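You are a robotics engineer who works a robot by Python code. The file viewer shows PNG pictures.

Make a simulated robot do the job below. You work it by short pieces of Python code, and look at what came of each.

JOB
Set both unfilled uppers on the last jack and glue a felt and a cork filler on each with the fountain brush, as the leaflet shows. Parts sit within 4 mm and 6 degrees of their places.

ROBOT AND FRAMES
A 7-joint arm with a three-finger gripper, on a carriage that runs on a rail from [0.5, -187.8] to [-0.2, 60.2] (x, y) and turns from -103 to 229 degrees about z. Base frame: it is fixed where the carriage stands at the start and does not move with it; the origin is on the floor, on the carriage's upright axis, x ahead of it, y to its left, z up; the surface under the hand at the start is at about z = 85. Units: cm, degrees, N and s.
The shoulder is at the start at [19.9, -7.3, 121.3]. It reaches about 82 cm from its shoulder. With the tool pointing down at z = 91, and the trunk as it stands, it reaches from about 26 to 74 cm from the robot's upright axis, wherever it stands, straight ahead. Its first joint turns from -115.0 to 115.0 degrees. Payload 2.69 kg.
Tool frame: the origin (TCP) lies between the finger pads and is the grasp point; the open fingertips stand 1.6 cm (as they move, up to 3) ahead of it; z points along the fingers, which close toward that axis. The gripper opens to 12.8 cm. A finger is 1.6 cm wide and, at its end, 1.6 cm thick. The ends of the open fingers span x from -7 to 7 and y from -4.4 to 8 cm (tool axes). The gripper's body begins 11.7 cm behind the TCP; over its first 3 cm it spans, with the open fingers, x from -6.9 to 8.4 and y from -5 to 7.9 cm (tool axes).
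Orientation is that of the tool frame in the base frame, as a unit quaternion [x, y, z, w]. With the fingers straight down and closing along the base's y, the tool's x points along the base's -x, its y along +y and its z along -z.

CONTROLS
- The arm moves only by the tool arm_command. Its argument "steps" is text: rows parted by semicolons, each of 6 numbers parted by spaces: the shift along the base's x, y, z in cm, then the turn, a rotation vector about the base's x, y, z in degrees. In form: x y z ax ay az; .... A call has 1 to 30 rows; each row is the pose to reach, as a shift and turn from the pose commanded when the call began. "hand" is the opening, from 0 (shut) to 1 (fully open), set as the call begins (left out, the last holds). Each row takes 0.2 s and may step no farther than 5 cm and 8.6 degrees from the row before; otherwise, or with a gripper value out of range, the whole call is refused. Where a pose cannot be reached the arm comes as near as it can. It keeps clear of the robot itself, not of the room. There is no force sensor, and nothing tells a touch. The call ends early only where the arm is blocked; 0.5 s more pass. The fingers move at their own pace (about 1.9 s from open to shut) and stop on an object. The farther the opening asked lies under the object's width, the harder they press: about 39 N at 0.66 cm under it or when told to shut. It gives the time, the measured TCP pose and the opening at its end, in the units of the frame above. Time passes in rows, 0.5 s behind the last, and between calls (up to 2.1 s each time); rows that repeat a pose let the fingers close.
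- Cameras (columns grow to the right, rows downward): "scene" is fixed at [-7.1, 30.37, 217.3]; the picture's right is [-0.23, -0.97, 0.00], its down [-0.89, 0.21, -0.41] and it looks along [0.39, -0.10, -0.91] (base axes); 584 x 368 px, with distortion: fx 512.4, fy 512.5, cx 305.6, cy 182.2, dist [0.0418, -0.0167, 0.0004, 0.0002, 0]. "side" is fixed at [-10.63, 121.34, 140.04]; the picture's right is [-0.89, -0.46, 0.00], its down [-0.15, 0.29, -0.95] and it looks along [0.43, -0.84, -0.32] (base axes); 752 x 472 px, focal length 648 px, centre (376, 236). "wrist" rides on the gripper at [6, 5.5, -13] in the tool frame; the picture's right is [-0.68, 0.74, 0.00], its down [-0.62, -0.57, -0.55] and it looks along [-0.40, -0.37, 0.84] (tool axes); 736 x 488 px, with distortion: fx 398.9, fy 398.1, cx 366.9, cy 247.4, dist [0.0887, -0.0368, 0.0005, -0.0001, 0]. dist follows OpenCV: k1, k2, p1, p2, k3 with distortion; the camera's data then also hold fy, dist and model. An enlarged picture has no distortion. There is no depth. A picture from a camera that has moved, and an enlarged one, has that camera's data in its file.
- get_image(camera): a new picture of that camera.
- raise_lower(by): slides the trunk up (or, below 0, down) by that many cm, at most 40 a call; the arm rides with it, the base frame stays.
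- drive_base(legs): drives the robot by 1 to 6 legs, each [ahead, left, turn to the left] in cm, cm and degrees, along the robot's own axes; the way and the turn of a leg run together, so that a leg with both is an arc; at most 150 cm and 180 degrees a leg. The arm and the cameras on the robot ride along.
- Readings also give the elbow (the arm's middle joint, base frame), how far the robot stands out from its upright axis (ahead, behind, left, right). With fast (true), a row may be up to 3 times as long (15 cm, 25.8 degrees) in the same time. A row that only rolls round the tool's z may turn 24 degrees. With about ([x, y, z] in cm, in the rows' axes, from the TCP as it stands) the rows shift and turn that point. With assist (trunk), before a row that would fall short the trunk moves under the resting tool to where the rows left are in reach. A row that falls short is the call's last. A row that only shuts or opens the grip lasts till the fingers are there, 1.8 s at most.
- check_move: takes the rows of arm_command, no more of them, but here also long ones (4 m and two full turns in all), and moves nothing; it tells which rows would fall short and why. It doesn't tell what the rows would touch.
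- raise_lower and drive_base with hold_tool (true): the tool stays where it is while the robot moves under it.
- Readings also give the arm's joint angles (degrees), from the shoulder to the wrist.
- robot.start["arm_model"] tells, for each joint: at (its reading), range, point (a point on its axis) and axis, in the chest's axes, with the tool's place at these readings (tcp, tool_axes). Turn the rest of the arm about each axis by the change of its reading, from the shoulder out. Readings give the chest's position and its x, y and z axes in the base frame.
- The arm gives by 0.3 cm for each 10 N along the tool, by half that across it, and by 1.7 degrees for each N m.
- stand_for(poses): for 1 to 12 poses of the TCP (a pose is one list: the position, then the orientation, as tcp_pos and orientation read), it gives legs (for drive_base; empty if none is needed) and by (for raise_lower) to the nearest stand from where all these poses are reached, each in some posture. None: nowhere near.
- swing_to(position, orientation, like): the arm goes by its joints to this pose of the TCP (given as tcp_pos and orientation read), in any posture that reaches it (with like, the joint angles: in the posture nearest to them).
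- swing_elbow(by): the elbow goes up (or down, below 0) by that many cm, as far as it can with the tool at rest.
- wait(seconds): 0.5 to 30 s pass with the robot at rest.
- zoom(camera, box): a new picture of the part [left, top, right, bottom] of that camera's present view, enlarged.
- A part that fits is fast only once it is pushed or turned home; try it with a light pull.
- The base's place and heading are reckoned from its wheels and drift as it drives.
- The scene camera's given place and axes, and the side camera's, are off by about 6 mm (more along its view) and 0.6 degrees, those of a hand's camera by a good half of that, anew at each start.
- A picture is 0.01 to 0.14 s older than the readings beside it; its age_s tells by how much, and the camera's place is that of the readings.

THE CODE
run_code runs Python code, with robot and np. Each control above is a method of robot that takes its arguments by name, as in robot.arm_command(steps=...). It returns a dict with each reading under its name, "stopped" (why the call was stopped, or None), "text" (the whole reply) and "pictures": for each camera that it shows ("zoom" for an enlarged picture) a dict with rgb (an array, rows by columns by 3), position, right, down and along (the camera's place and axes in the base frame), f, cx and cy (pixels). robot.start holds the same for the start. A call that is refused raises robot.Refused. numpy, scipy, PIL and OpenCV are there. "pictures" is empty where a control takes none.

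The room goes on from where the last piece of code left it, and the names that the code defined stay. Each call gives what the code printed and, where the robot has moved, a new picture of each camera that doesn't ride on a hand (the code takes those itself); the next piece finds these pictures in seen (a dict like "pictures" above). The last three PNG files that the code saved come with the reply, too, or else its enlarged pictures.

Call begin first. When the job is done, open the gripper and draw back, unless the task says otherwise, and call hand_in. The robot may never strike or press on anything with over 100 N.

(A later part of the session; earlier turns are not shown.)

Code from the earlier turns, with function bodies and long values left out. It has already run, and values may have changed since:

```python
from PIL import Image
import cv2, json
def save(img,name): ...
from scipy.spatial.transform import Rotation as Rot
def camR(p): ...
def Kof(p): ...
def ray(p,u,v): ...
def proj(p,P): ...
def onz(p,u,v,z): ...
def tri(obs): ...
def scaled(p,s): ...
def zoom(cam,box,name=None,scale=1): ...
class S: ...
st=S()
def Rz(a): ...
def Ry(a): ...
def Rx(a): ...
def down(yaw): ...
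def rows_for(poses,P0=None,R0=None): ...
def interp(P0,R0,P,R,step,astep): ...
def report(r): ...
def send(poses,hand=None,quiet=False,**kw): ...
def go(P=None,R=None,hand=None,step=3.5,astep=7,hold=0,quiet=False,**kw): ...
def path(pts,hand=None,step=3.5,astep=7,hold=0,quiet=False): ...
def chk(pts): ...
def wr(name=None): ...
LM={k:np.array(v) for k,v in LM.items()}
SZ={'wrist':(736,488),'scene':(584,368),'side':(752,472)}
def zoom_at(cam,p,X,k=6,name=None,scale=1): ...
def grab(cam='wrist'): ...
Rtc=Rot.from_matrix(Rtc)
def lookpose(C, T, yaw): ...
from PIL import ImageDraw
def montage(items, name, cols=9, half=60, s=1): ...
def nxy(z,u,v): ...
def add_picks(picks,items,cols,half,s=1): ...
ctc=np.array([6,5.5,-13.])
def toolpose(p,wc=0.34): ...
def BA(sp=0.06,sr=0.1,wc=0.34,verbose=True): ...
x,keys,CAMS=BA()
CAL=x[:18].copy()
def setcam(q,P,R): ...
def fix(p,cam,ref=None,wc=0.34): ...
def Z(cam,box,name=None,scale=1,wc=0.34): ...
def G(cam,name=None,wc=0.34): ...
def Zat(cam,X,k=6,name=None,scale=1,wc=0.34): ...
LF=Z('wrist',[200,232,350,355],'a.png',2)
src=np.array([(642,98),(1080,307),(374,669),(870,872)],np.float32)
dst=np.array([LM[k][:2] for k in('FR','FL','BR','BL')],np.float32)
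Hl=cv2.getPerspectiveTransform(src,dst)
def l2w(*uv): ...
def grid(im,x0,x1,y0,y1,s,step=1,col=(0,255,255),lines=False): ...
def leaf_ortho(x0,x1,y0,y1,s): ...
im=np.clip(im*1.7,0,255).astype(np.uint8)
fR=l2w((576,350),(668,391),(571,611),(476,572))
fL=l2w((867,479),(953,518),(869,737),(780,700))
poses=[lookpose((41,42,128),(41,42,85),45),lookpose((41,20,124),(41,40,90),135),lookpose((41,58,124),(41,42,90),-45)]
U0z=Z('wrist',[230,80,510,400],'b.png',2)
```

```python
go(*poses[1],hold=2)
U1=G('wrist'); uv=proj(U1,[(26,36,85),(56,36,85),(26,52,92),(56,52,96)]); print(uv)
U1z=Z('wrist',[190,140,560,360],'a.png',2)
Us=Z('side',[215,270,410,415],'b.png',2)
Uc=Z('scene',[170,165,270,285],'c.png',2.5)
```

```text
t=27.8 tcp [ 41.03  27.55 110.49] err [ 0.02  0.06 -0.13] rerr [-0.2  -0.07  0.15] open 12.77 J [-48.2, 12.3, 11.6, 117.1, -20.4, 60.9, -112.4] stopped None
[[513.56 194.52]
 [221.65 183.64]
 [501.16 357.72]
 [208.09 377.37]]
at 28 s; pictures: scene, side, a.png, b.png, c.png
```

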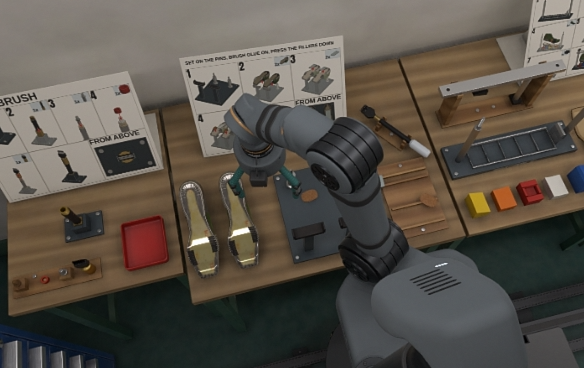

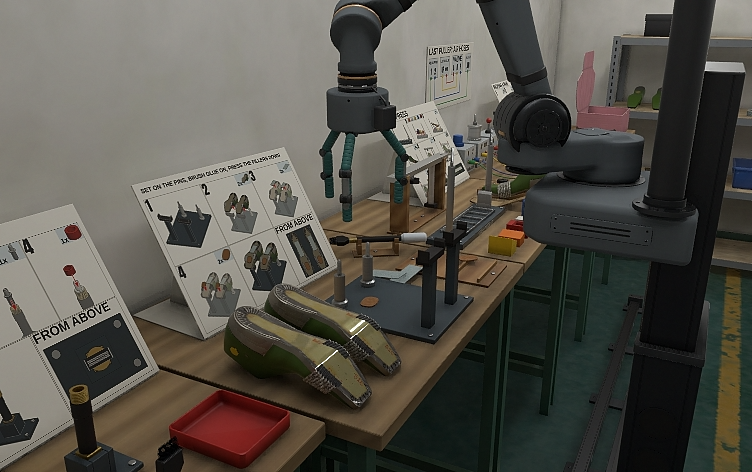

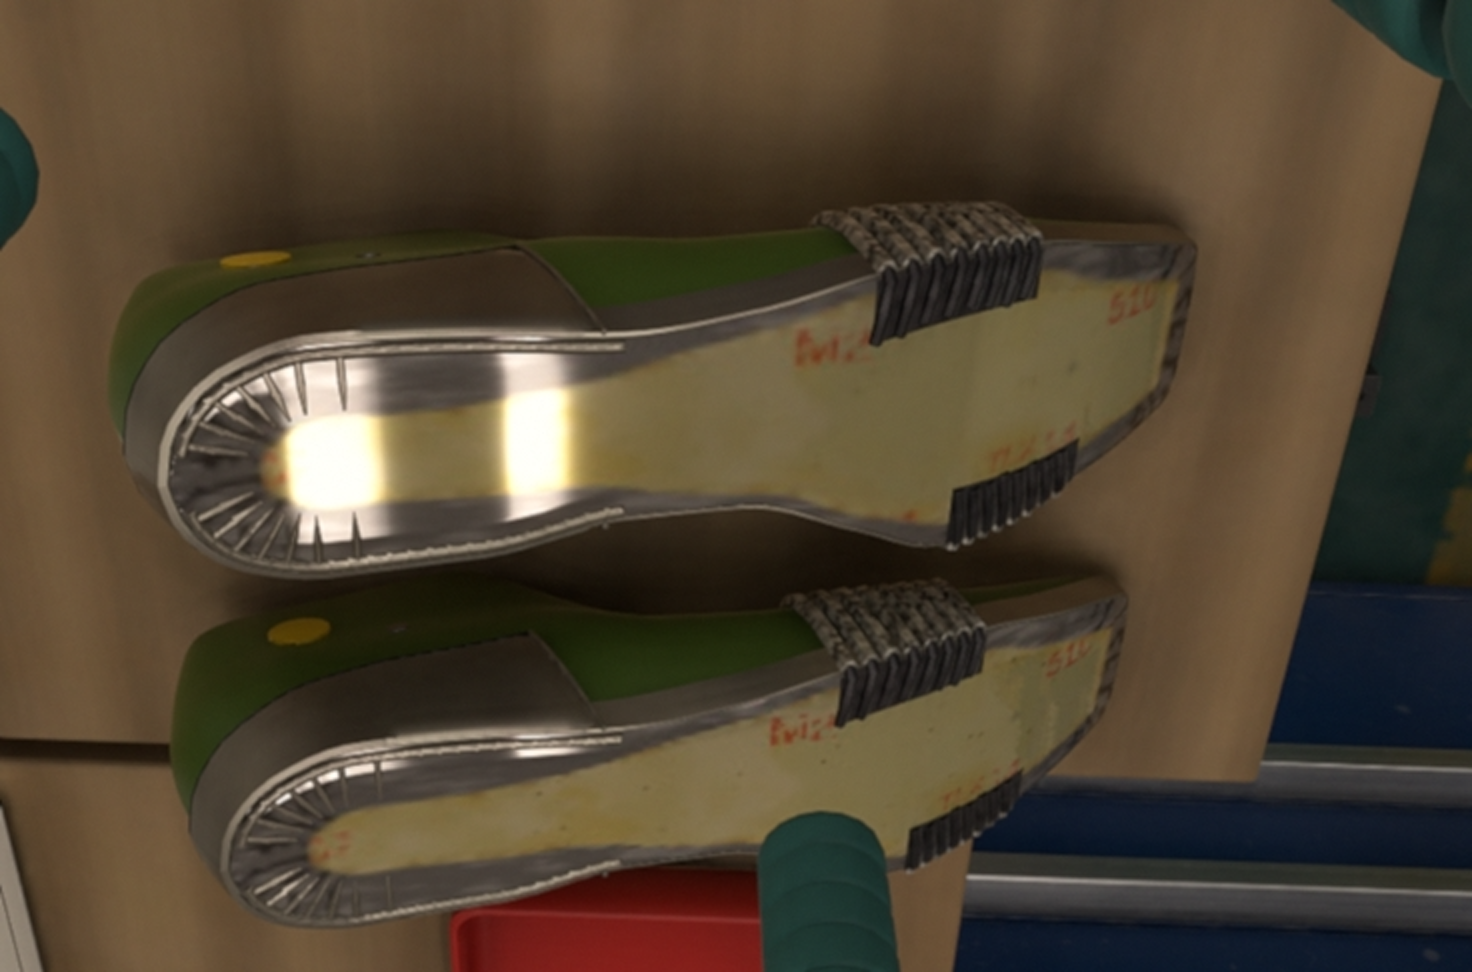

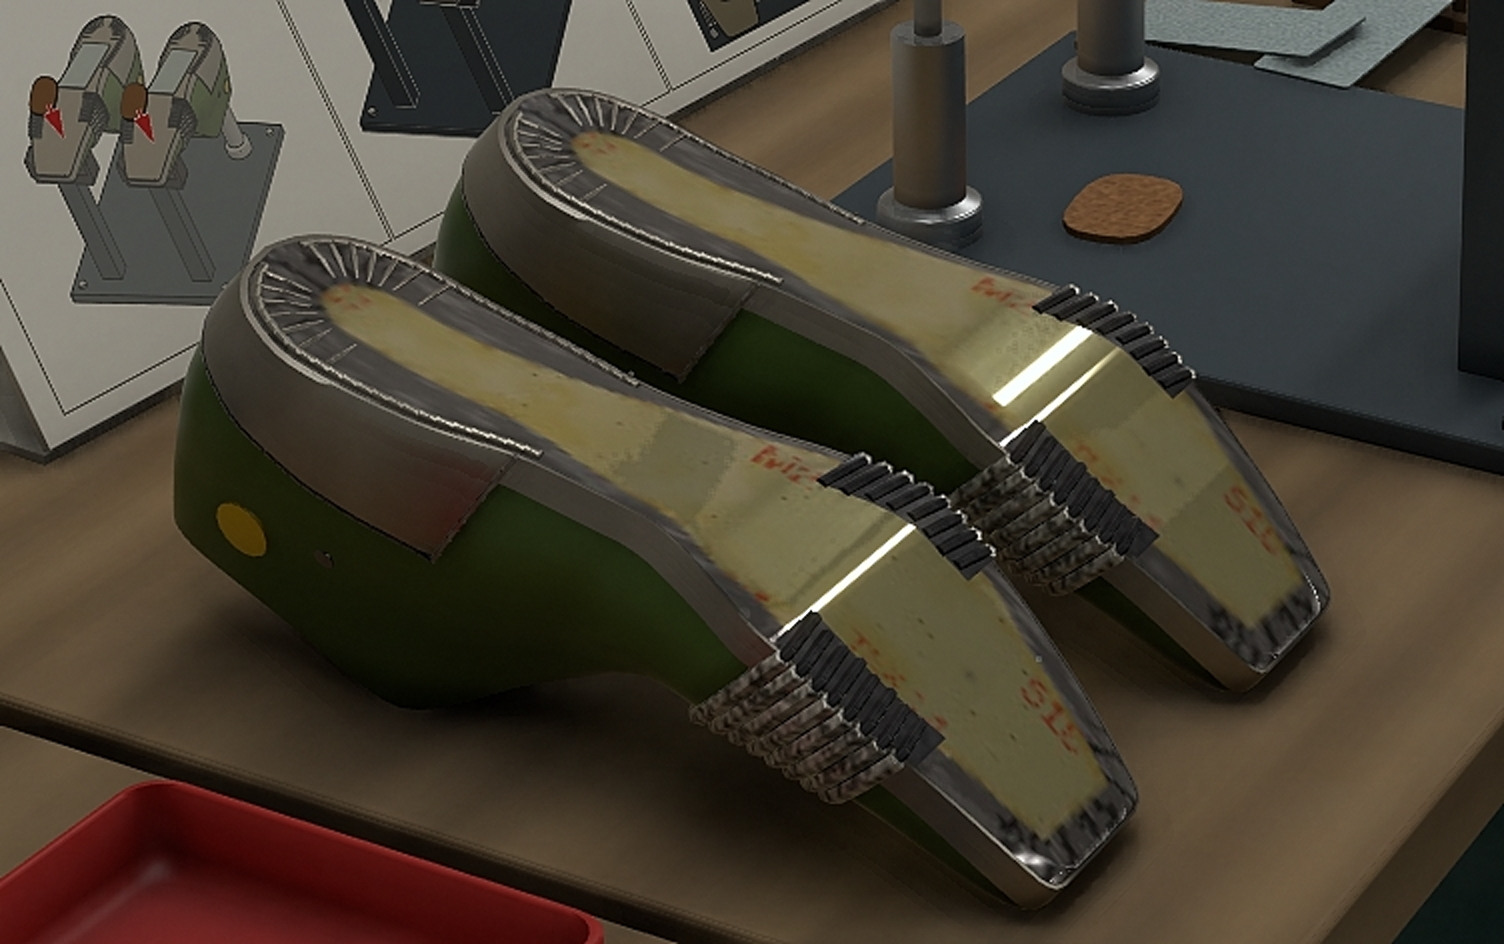

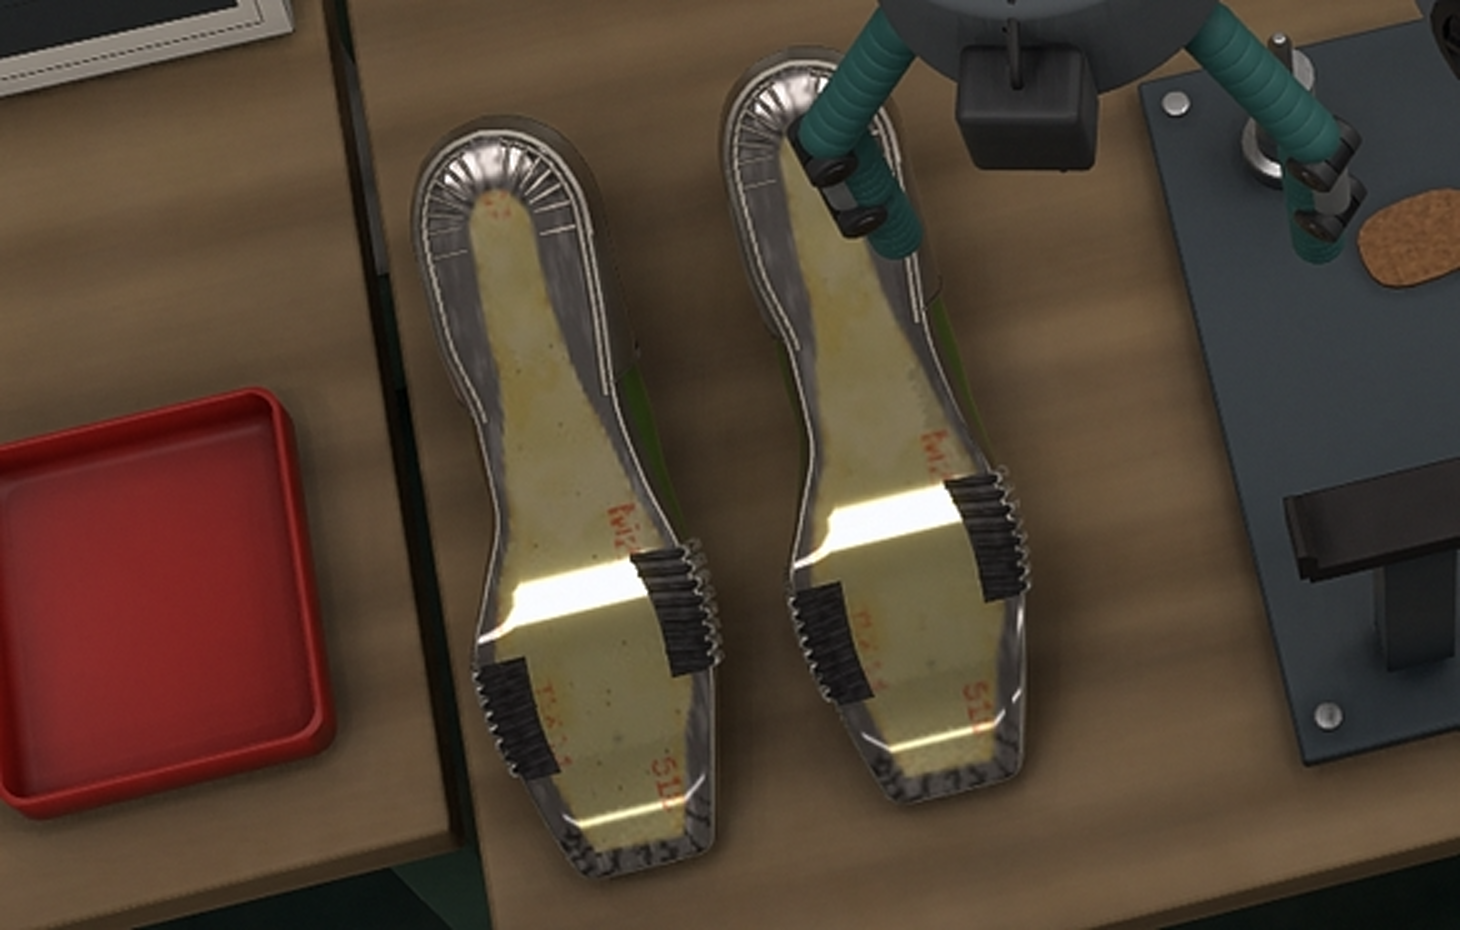

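```python
V4=[U0z,U1z,Us,Uc]
FE={'A':{'s1':[(491,376),(872,345),(1032,307),(945,483)],'s2':[(492,257),(1036,296),(1172,397),(986,602)],'s3':[(635,306),(953,490),(1035,421),(840,582)],'s4':[(640,214),(1078,439),(1159,537),(874,698)],
 'e1':[(464,561),(623,347),(865,222),(918,322)],'e2':[(608,566),(622,511),(781,280),(798,349)],'p1':[(486,772),(345,411),(660,150),None],'p2':[(576,775),(355,511),(609,184),(777,181)],'h':[(524,843),(261,469),(574,135),None]},
 'B':{'s1':[(852,389),(838,726),(818,481),(630,555)],'s2':[(837,271),(981,671),(967,579),(672,677)],'s3':[(988,320),(910,830),(813,612),(524,657)],'s4':[(973,227),(1023,769),(944,741),(560,772)],
 'e1':[(838,575),(621,740),(639,383),(607,395)],'e2':[(982,579),(620,863),(541,453),(486,421)],'p1':[None,(380,799),(419,304),(540,234)],'p2':[(964,790),(388,874),(357,344),(467,251)],'h':[(922,858),(308,852),(322,292),None]}}
F3={}
for s in 'AB':
    F3[s]={}
    for k,o in FE[s].items():
        X,e=tri([(V4[i],*uv) for i,uv in enumerate(o) if uv]); F3[s][k]=X; print(s,k,X,e)
print([F3['B'][k]-F3['A'][k] for k in F3['A']])
def ortho(p,O,ex,ey,w,h,s):
    # image of plane through O; pixel (u,v)=O+ex*u/s+ey*v/s
    u,v=np.meshgrid(np.arange(int(w*s)),np.arange(int(h*s)))
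    P=np.array(O,float)+u[...,None]/s*np.array(ex)+v[...,None]/s*np.array(ey)
    c=(P-p['position'])@camR(p).T; x=c[...,0]/c[...,2];y=c[...,1]/c[...,2]
    if p.get('dist') is not None:
        k1,k2,p1,p2,k3=p['dist']; r2=x*x+y*y; f=1+k1*r2+k2*r2*r2
        x,y=x*f+2*p1*x*y+p2*(r2+2*x*x),y*f+p1*(r2+2*y*y)+2*p2*x*y
    return cv2.remap(p['rgb'],(x*p['f']+p['cx']).astype(np.float32),(y*p.get('fy',p['f'])+p['cy']).astype(np.float32),cv2.INTER_LINEAR)
def gain(im,g=1.5): return np.clip(255*(im/255.)**(1/g),0,255).astype(np.uint8)
def topview(p,z,x0,x1,y0,y1,s=40,g=1.3,step=1):
    return grid(gain(ortho(p,(x1,y1,z),(0,-1,0),(-1,0,0),y1-y0,x1-x0,s),g),x0,x1,y0,y1,s,step)
def sideview(p,y,x0,x1,z0,z1,s=40,g=1.5,step=1):
    return grid(gain(ortho(p,(x1,y,z1),(-1,0,0),(0,0,-1),x1-x0,z1-z0,s),g),z0,z1,x0,x1,s,step)
yB=(F3['B']['p1'][1]+F3['B']['p2'][1])/2
save(sideview(Us,yB+1.3,26,57,83,99,45,2),'a.png')
Js=Z('side',[320,215,480,345],'b.png',2)
```

```text
A s1 [37.45 35.28 92.22] [0.08 0.07 0.06 0.05]
A s2 [33.66 34.81 90.36] [0.07 0.06 0.03 0.05]
A s3 [35.15 39.32 91.39] [0.07 0.06 0.05 0.04]
A s4 [31.79 39.15 88.93] [0.09 0.06 0.02 0.03]
A e1 [42.76 34.97 93.37] [0.11 0.06 0.04 0.04]
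A e2 [42.76 39.02 93.39] [0.08 0.07 0.01 0.06]
A p1 [48.39 36.04 94.66] [0.06 0.06 0.01]
A p2 [48.36 38.5  94.65] [0.09 0.05 0.02 0.08]
A h [50.16 37.25 95.16] [0.05 0.11 0.11]
B s1 [37.42 45.78 92.21] [0.08 0.09 0.05 0.06]
B s2 [33.64 45.35 90.35] [0.06 0.07 0.04 0.07]
B s3 [35.12 49.83 91.4 ] [0.09 0.06 0.03 0.06]
B s4 [31.77 49.7  88.93] [0.05 0.08 0.03 0.04]
B e1 [42.72 45.48 93.38] [0.1  0.06 0.01 0.04]
B e2 [42.73 49.51 93.38] [0.05 0.06 0.02 0.05]
B p1 [48.36 46.58 94.64] [0.04 0.02 0.02]
B p2 [48.37 49.   94.62] [0.07 0.06 0.03 0.06]
B h [50.16 47.88 95.11] [0.07 0.1  0.11]
[array([-0.03, 10.51, -0.  ]), array([-0.02, 10.54, -0.01]), array([-0.03, 10.51,  0.  ]), array([-0.02, 10.55, -0.  ]), array([-0.03, 10.51,  0.01]), array([-0.03, 10.5 , -0.01]), array([-0.02, 10.54, -0.02]), array([ 0.01, 10.5 , -0.03]), array([-0.  , 10.63, -0.05])]
at 28 s; pictures: a.png, b.png
```

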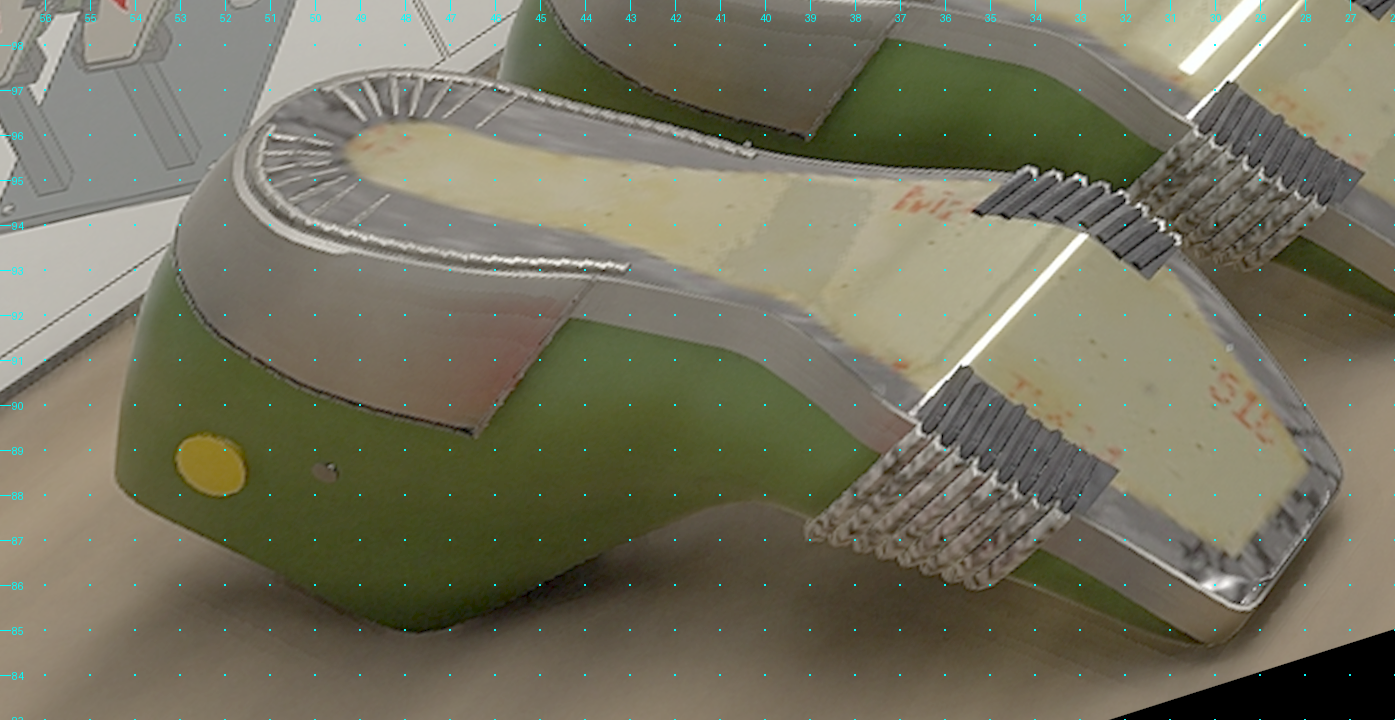

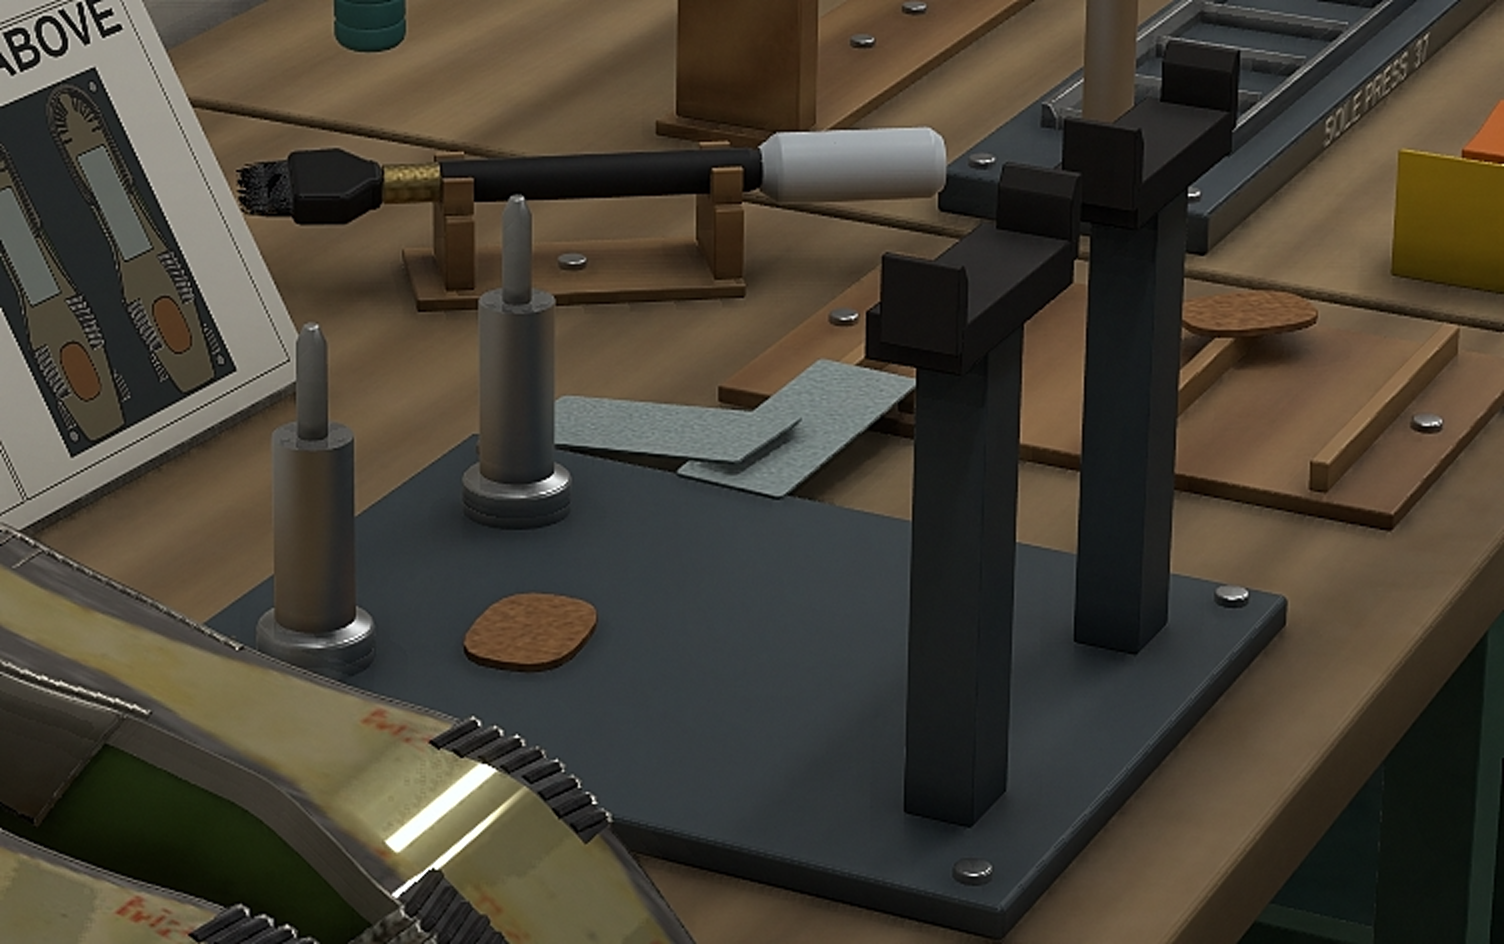

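```python
def ptz(p,uv,z): return onz(p,uv[0],uv[1],z)
def ony(p,u,v,y):
    o,d=ray(p,u,v); return o+d*(y-o[1])/d[1]
def onx(p,u,v,x):
    o,d=ray(p,u,v); return o+d*(x-o[0])/d[0]
print('shoulder L',ony(Js,313,433,21.05),'tip',ony(Js,312,324,21.05),'R',ony(Js,517,299,9.44),ony(Js,516,196,9.44))
print('rest L top edge',onx(Js,1020,288,29.0),onx(Js,1075,235,29.0),onx(Js,950,247,31.0),'post foot',onz(Js,973,826,86.0),onz(Js,904,812,86.0),onz(Js,1006,790,86.0))
print('wall top',onx(Js,965,266,29.0),onx(Js,1080,174,29.0))
go((41,38,112),down(63+90),hold=2)
FG=[]
for h in (1,0.75,0.6,0.45,0.3,0.15,0):
    r=go(hand=h,hold=4,quiet=True); r=robot.wait(seconds=0.5); st.last=r
    zs=Zat('side',st.P+np.array([0,0,3]),4); w=G('wrist'); FG.append((h,r['opening'],zs,w)); print(h,r['opening'],r['tcp_pos'])
save(np.vstack([np.hstack([FG[0][2]['rgb'],FG[2][2]['rgb']]),np.hstack([FG[4][2]['rgb'],FG[6][2]['rgb']])]),'a.png')
save(np.vstack([np.hstack([FG[2][3]['rgb'],FG[4][3]['rgb']]),np.hstack([FG[5][3]['rgb'],FG[6][3]['rgb']])]),'b.png')
```

```text
shoulder L [48.98 21.05 92.56] tip [48.97 21.05 95.67] R [49.    9.44 92.53] [49.04  9.44 95.66]
rest L top edge [ 29.    20.94 100.19] [ 29.    17.35 100.42] [ 31.    20.63 100.81] post foot [29.32 21.93 86.  ] [31.16 22.03 86.  ] [29.35 19.67 86.  ]
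wall top [ 29.    24.51 101.92] [ 29.    17.18 101.98]
t=29.5 tcp [ 40.98  38.09 111.75] err [-0.02  0.09 -0.25] rerr [-0.   -0.    0.07] open 12.77 J [-49.3, 2.7, 22.0, 97.2, -19.7, 71.6, -126.4] stopped None
1 12.77 [40.98, 38.05, 111.75]
0.75 9.59 [40.98, 38.05, 111.75]
0.6 7.69 [40.98, 38.05, 111.75]
0.45 5.78 [40.98, 38.05, 111.75]
0.3 3.8 [40.98, 38.05, 111.75]
0.15 1.9 [40.98, 38.05, 111.75]
0 0.21 [40.98, 38.05, 111.75]
at 44 s; pictures: scene, side, a.png, b.png
```

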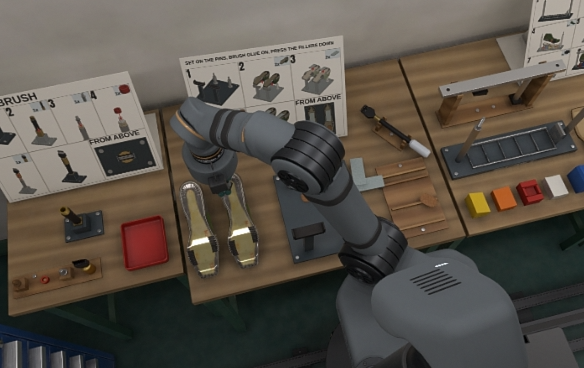

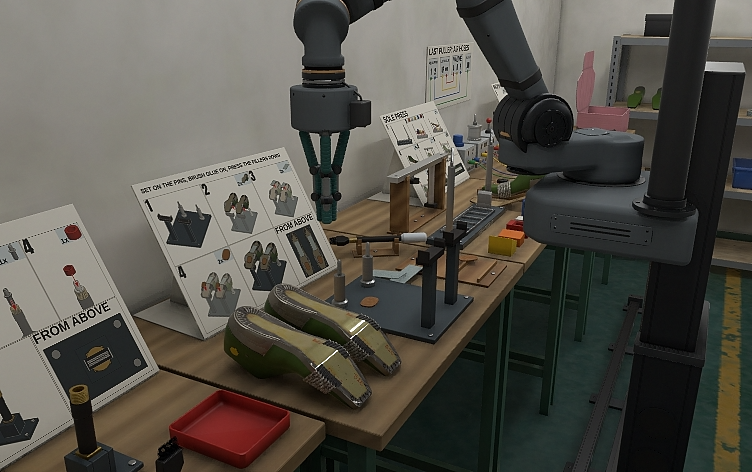

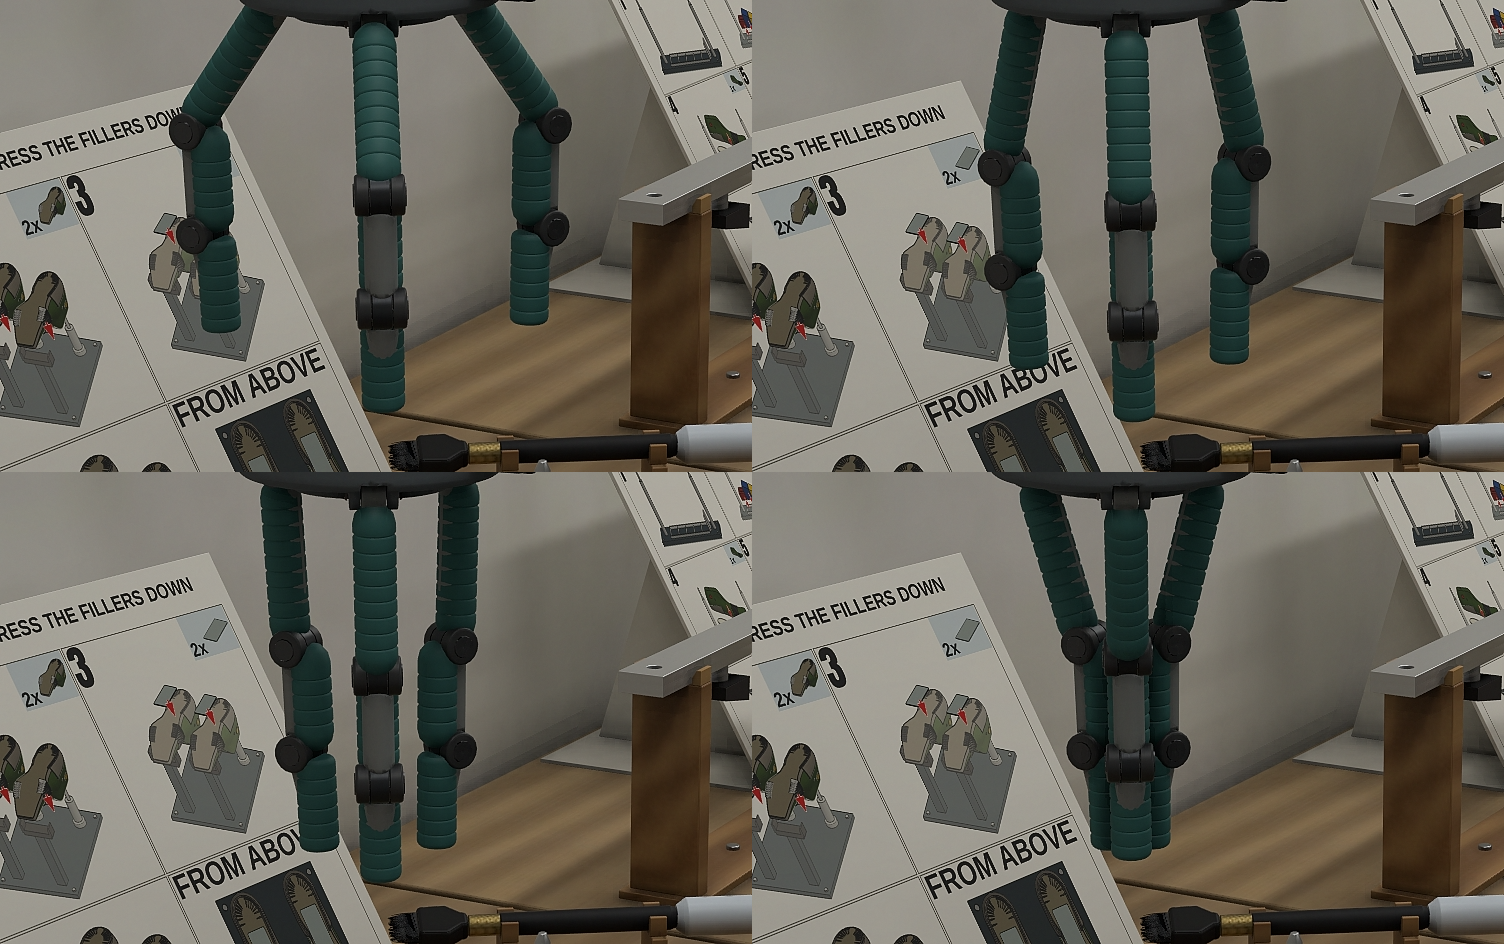

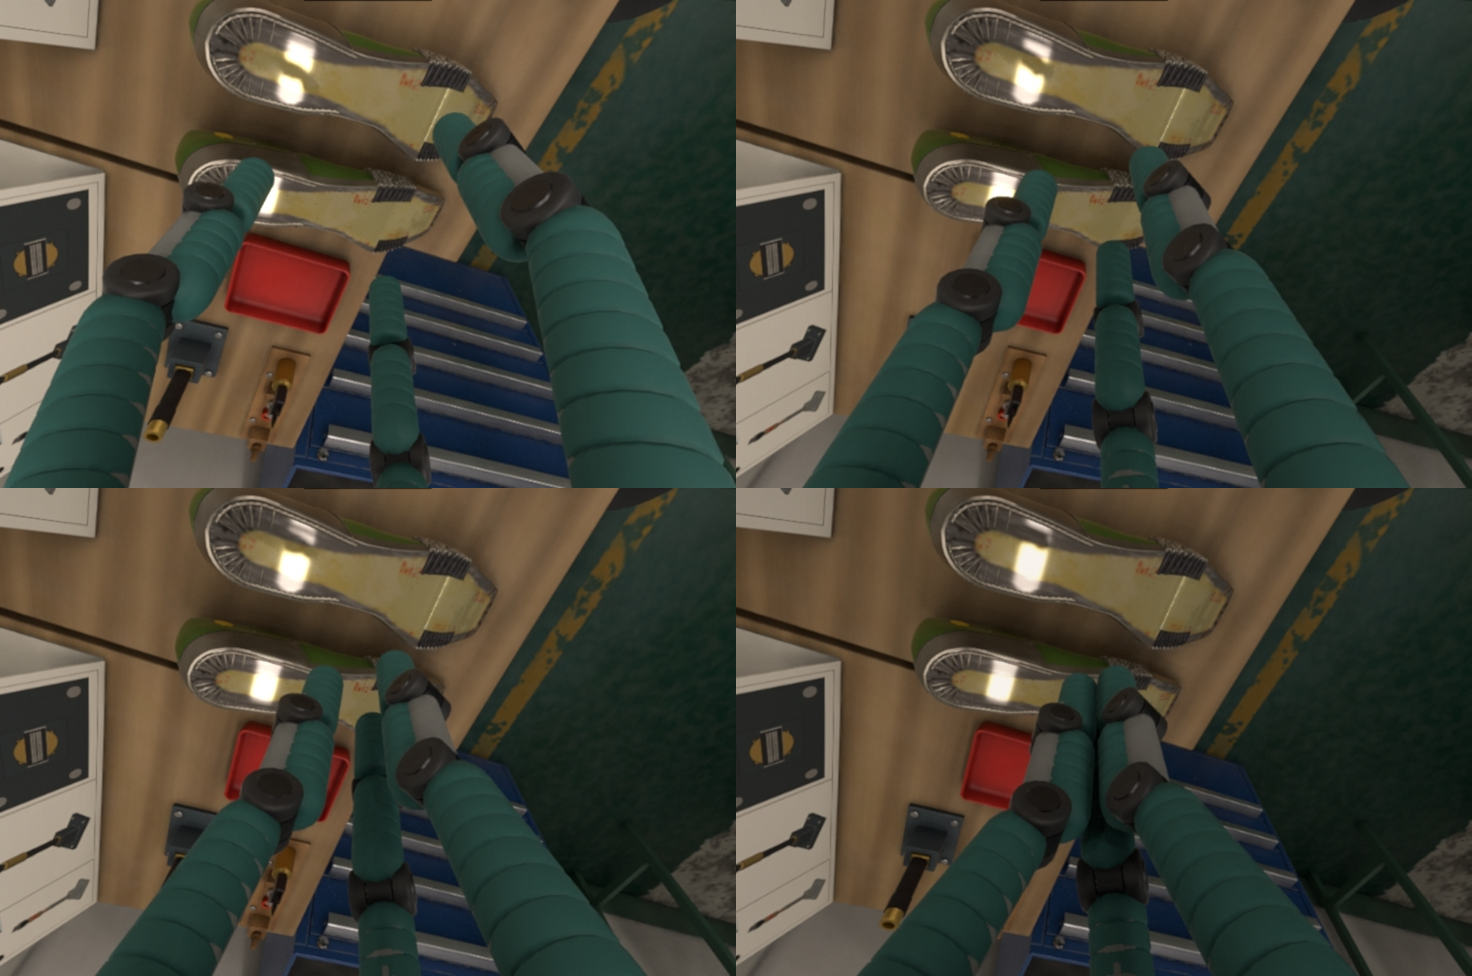

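```python
def tips_tool(op,zt): 
    R=op/2+0.8
    return np.array([[R*np.cos(a),R*np.sin(a),zt] for a in np.radians([90,210,330])])
TPn,TRn=FG[0][3]['TP'],FG[0][3]['TR']; print(TPn)
items=[]
for h,op,zs,w in FG:
    im=zs['rgb'].astype(float); g=(im[...,1]>im[...,0]*1.35+3)&(im[...,2]>im[...,0]*1.2)
    out=[]
    for t in tips_tool(op,2.5):
        X=TPn+TRn.apply(t); u,v=proj(zs,X)[0]; u=int(round(u))
        col=g[:,u-4:u+5].mean(1); vv=np.where(col[:int(v)+25]>0.5)[0].max()+0.5
        d=zs['position']-X; d[2]=0; d/=np.linalg.norm(d); N=X+0.72*d
        o,r_=ray(zs,u,vv); tt=((N-o)@d)/(r_@d); Q=o+tt*r_; out.append(TPn[2]-Q[2])
        items.append(('%.1f'%op,zs,(u,vv)))
    print(op,np.array(out))
montage(items,'a.png',cols=9,half=30,s=2)
# model overlay on the wrist picture
im=Image.fromarray(cv2.resize(FG[4][3]['rgb'],None,fx=2,fy=2)); d=ImageDraw.Draw(im)
for t in tips_tool(FG[4][1],3.0):
    c=np.array([t+0.8*np.array([np.cos(a),np.sin(a),0]) for a in np.linspace(0,6.283,30)])
    uv=proj(FG[4][3],FG[4][3]['TP']+FG[4][3]['TR'].apply(c))*2+0.5; d.line([tuple(q) for q in uv],fill=(255,0,0))
im.crop((450,200,1000,600)).resize((1100,800)).save('b.png')
```

```text
[ 41.03  38.06 111.88]
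12.77 [1.34 1.39 1.43]
9.59 [2.26 2.27 2.31]
7.69 [2.56 2.58 2.61]
5.78 [2.72 2.74 2.77]
3.8 [2.76 2.79 2.8 ]
1.9 [2.67 2.65 2.67]
0.21 [2.43 2.48 2.52]
at 44 s; pictures: a.png, b.png
```

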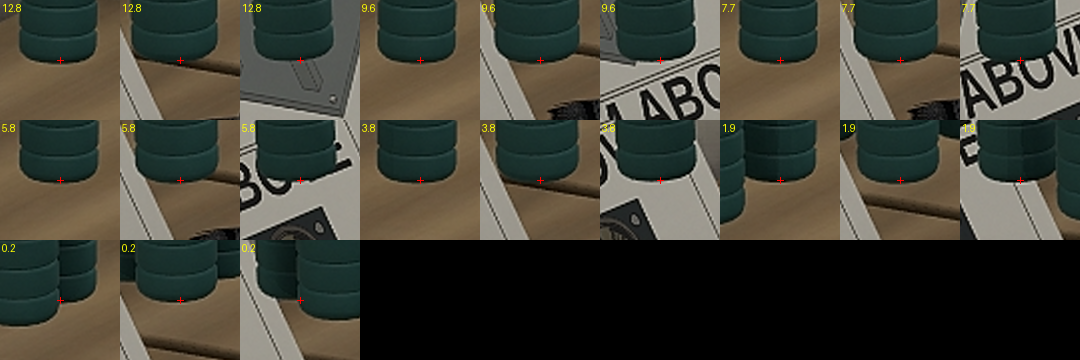

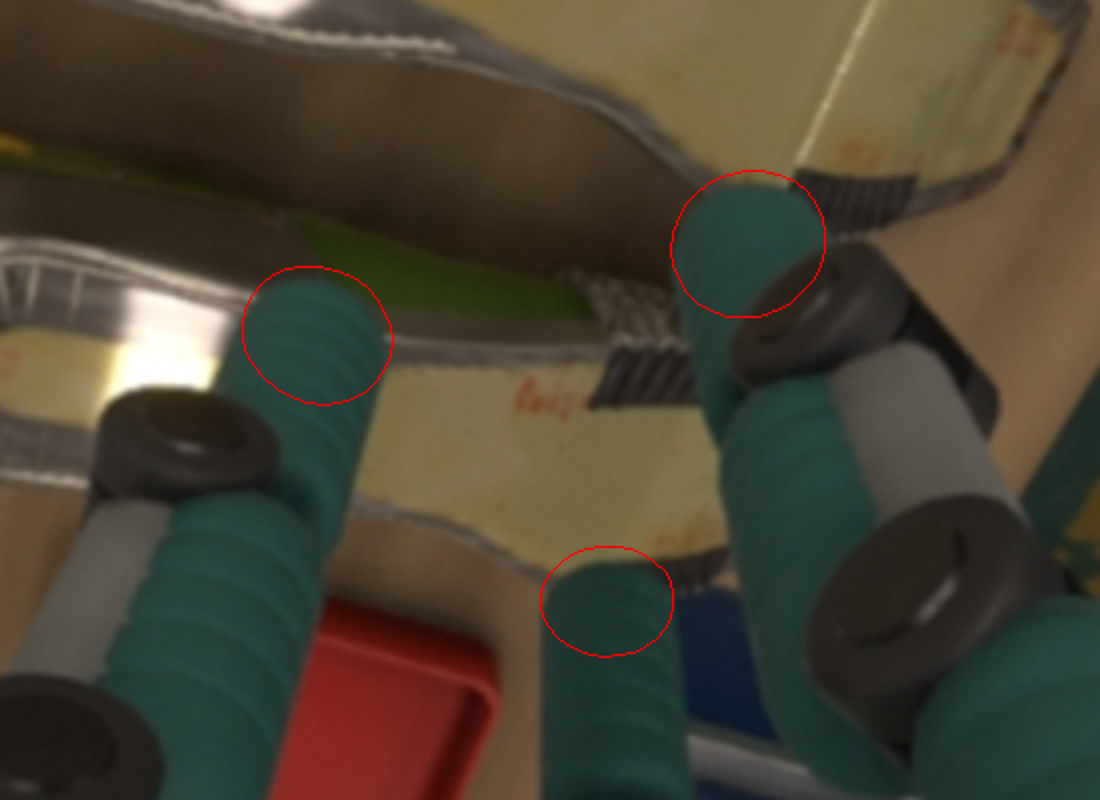

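```python
def zt(op): return 2.95-(7.09-np.sqrt(7.09**2-((op-4.3)/2)**2))
pa=lookpose((43,2,127),(43,0,85),45)
chk([((42,20,114),down(90)),pa])
path([((42,20,114),down(90)),pa],hand=1,hold=2)
F0=G('wrist','a.png'); print(proj(F0,[(54,7,86),(40,-5,86),(44.6,17.2,86),(35,-14.5,86)]))
F0f=Zat('wrist',(47,1.5,86),2.8,'b.png',2)
```

```text
every row is in reach
t=48.2 tcp [ 42.77   1.28 111.67] err [ 0.1   0.02 -0.01] rerr [-0.09  0.1   0.19] open 12.8 J [-20.8, 24.8, 28.7, 98.6, -38.0, 103.7, -77.9] stopped None
[[430.94 357.2 ]
 [317.03 215.78]
 [537.64 267.35]
 [226.09 164.6 ]]
at 48 s; pictures: scene, side, a.png, b.png
```

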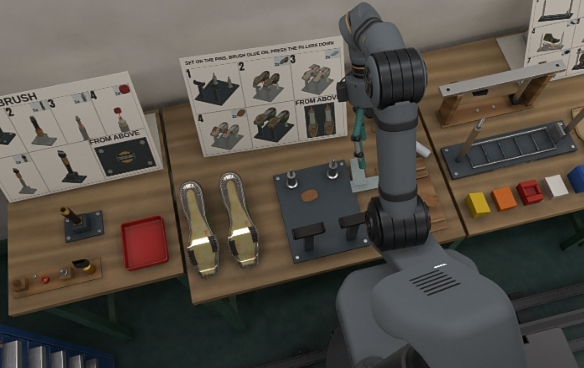

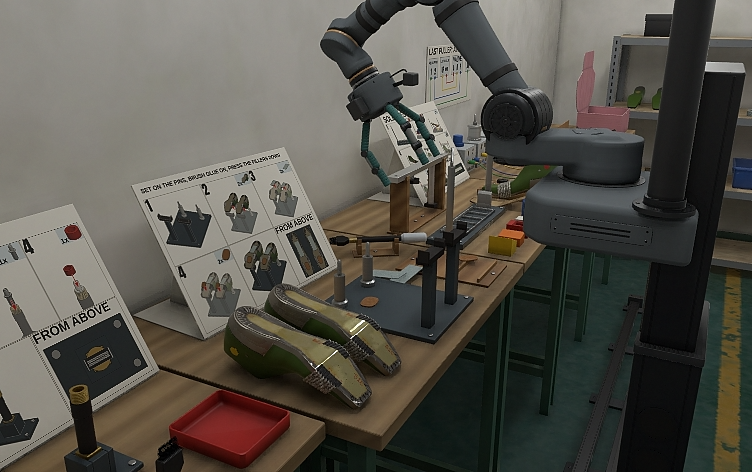

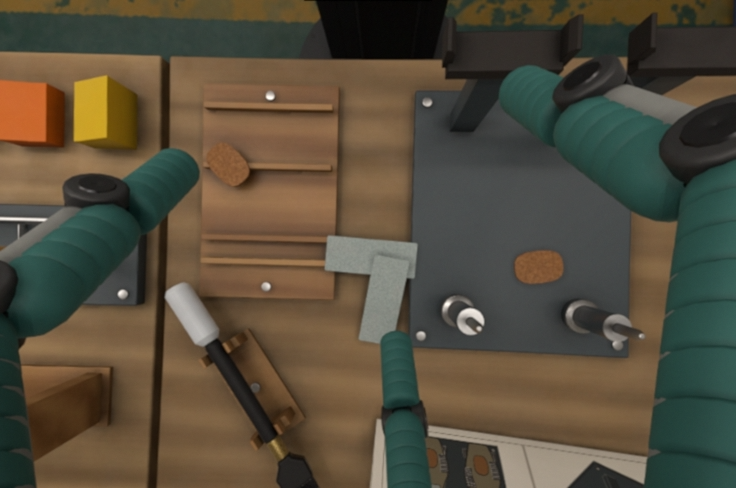

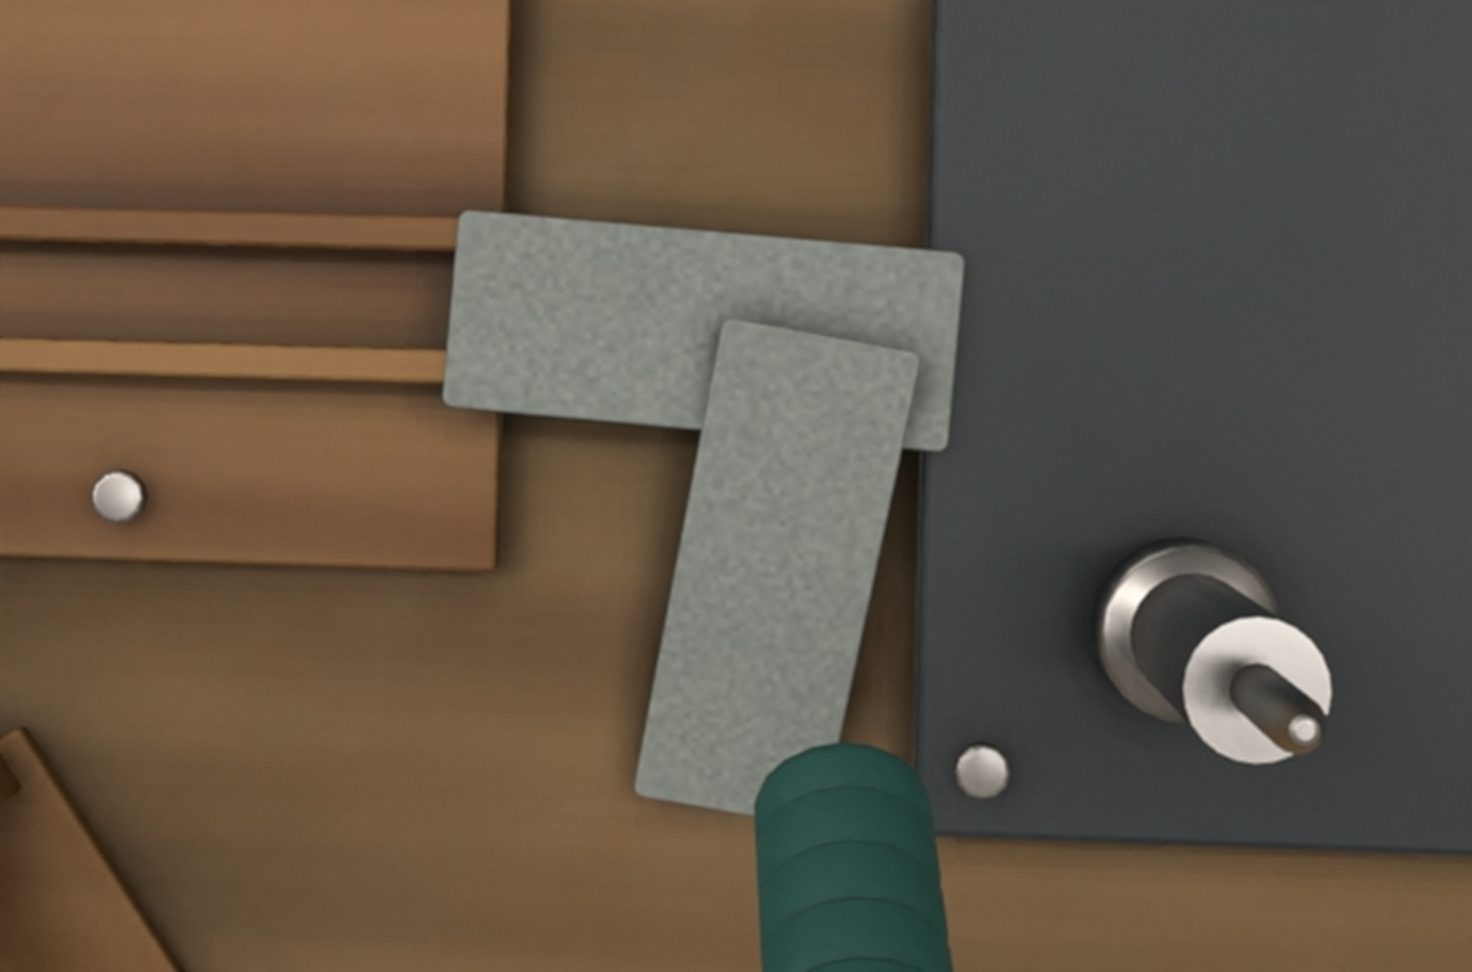

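```python
F0r=Z('wrist',[150,75,360,310],None,2)
F0c=Z('wrist',[470,220,620,360],None,2)
F0b=Z('wrist',[150,270,380,487],None,2)
Fs=Z('side',[355,250,430,297],'a.png',2)
Fs2=Z('side',[425,240,515,297],'b.png',2)
save(topview(F0r,86.2,25,51,-19,-1,45),'c.png')
```

```text
at 48 s; pictures: a.png, b.png, c.png
```

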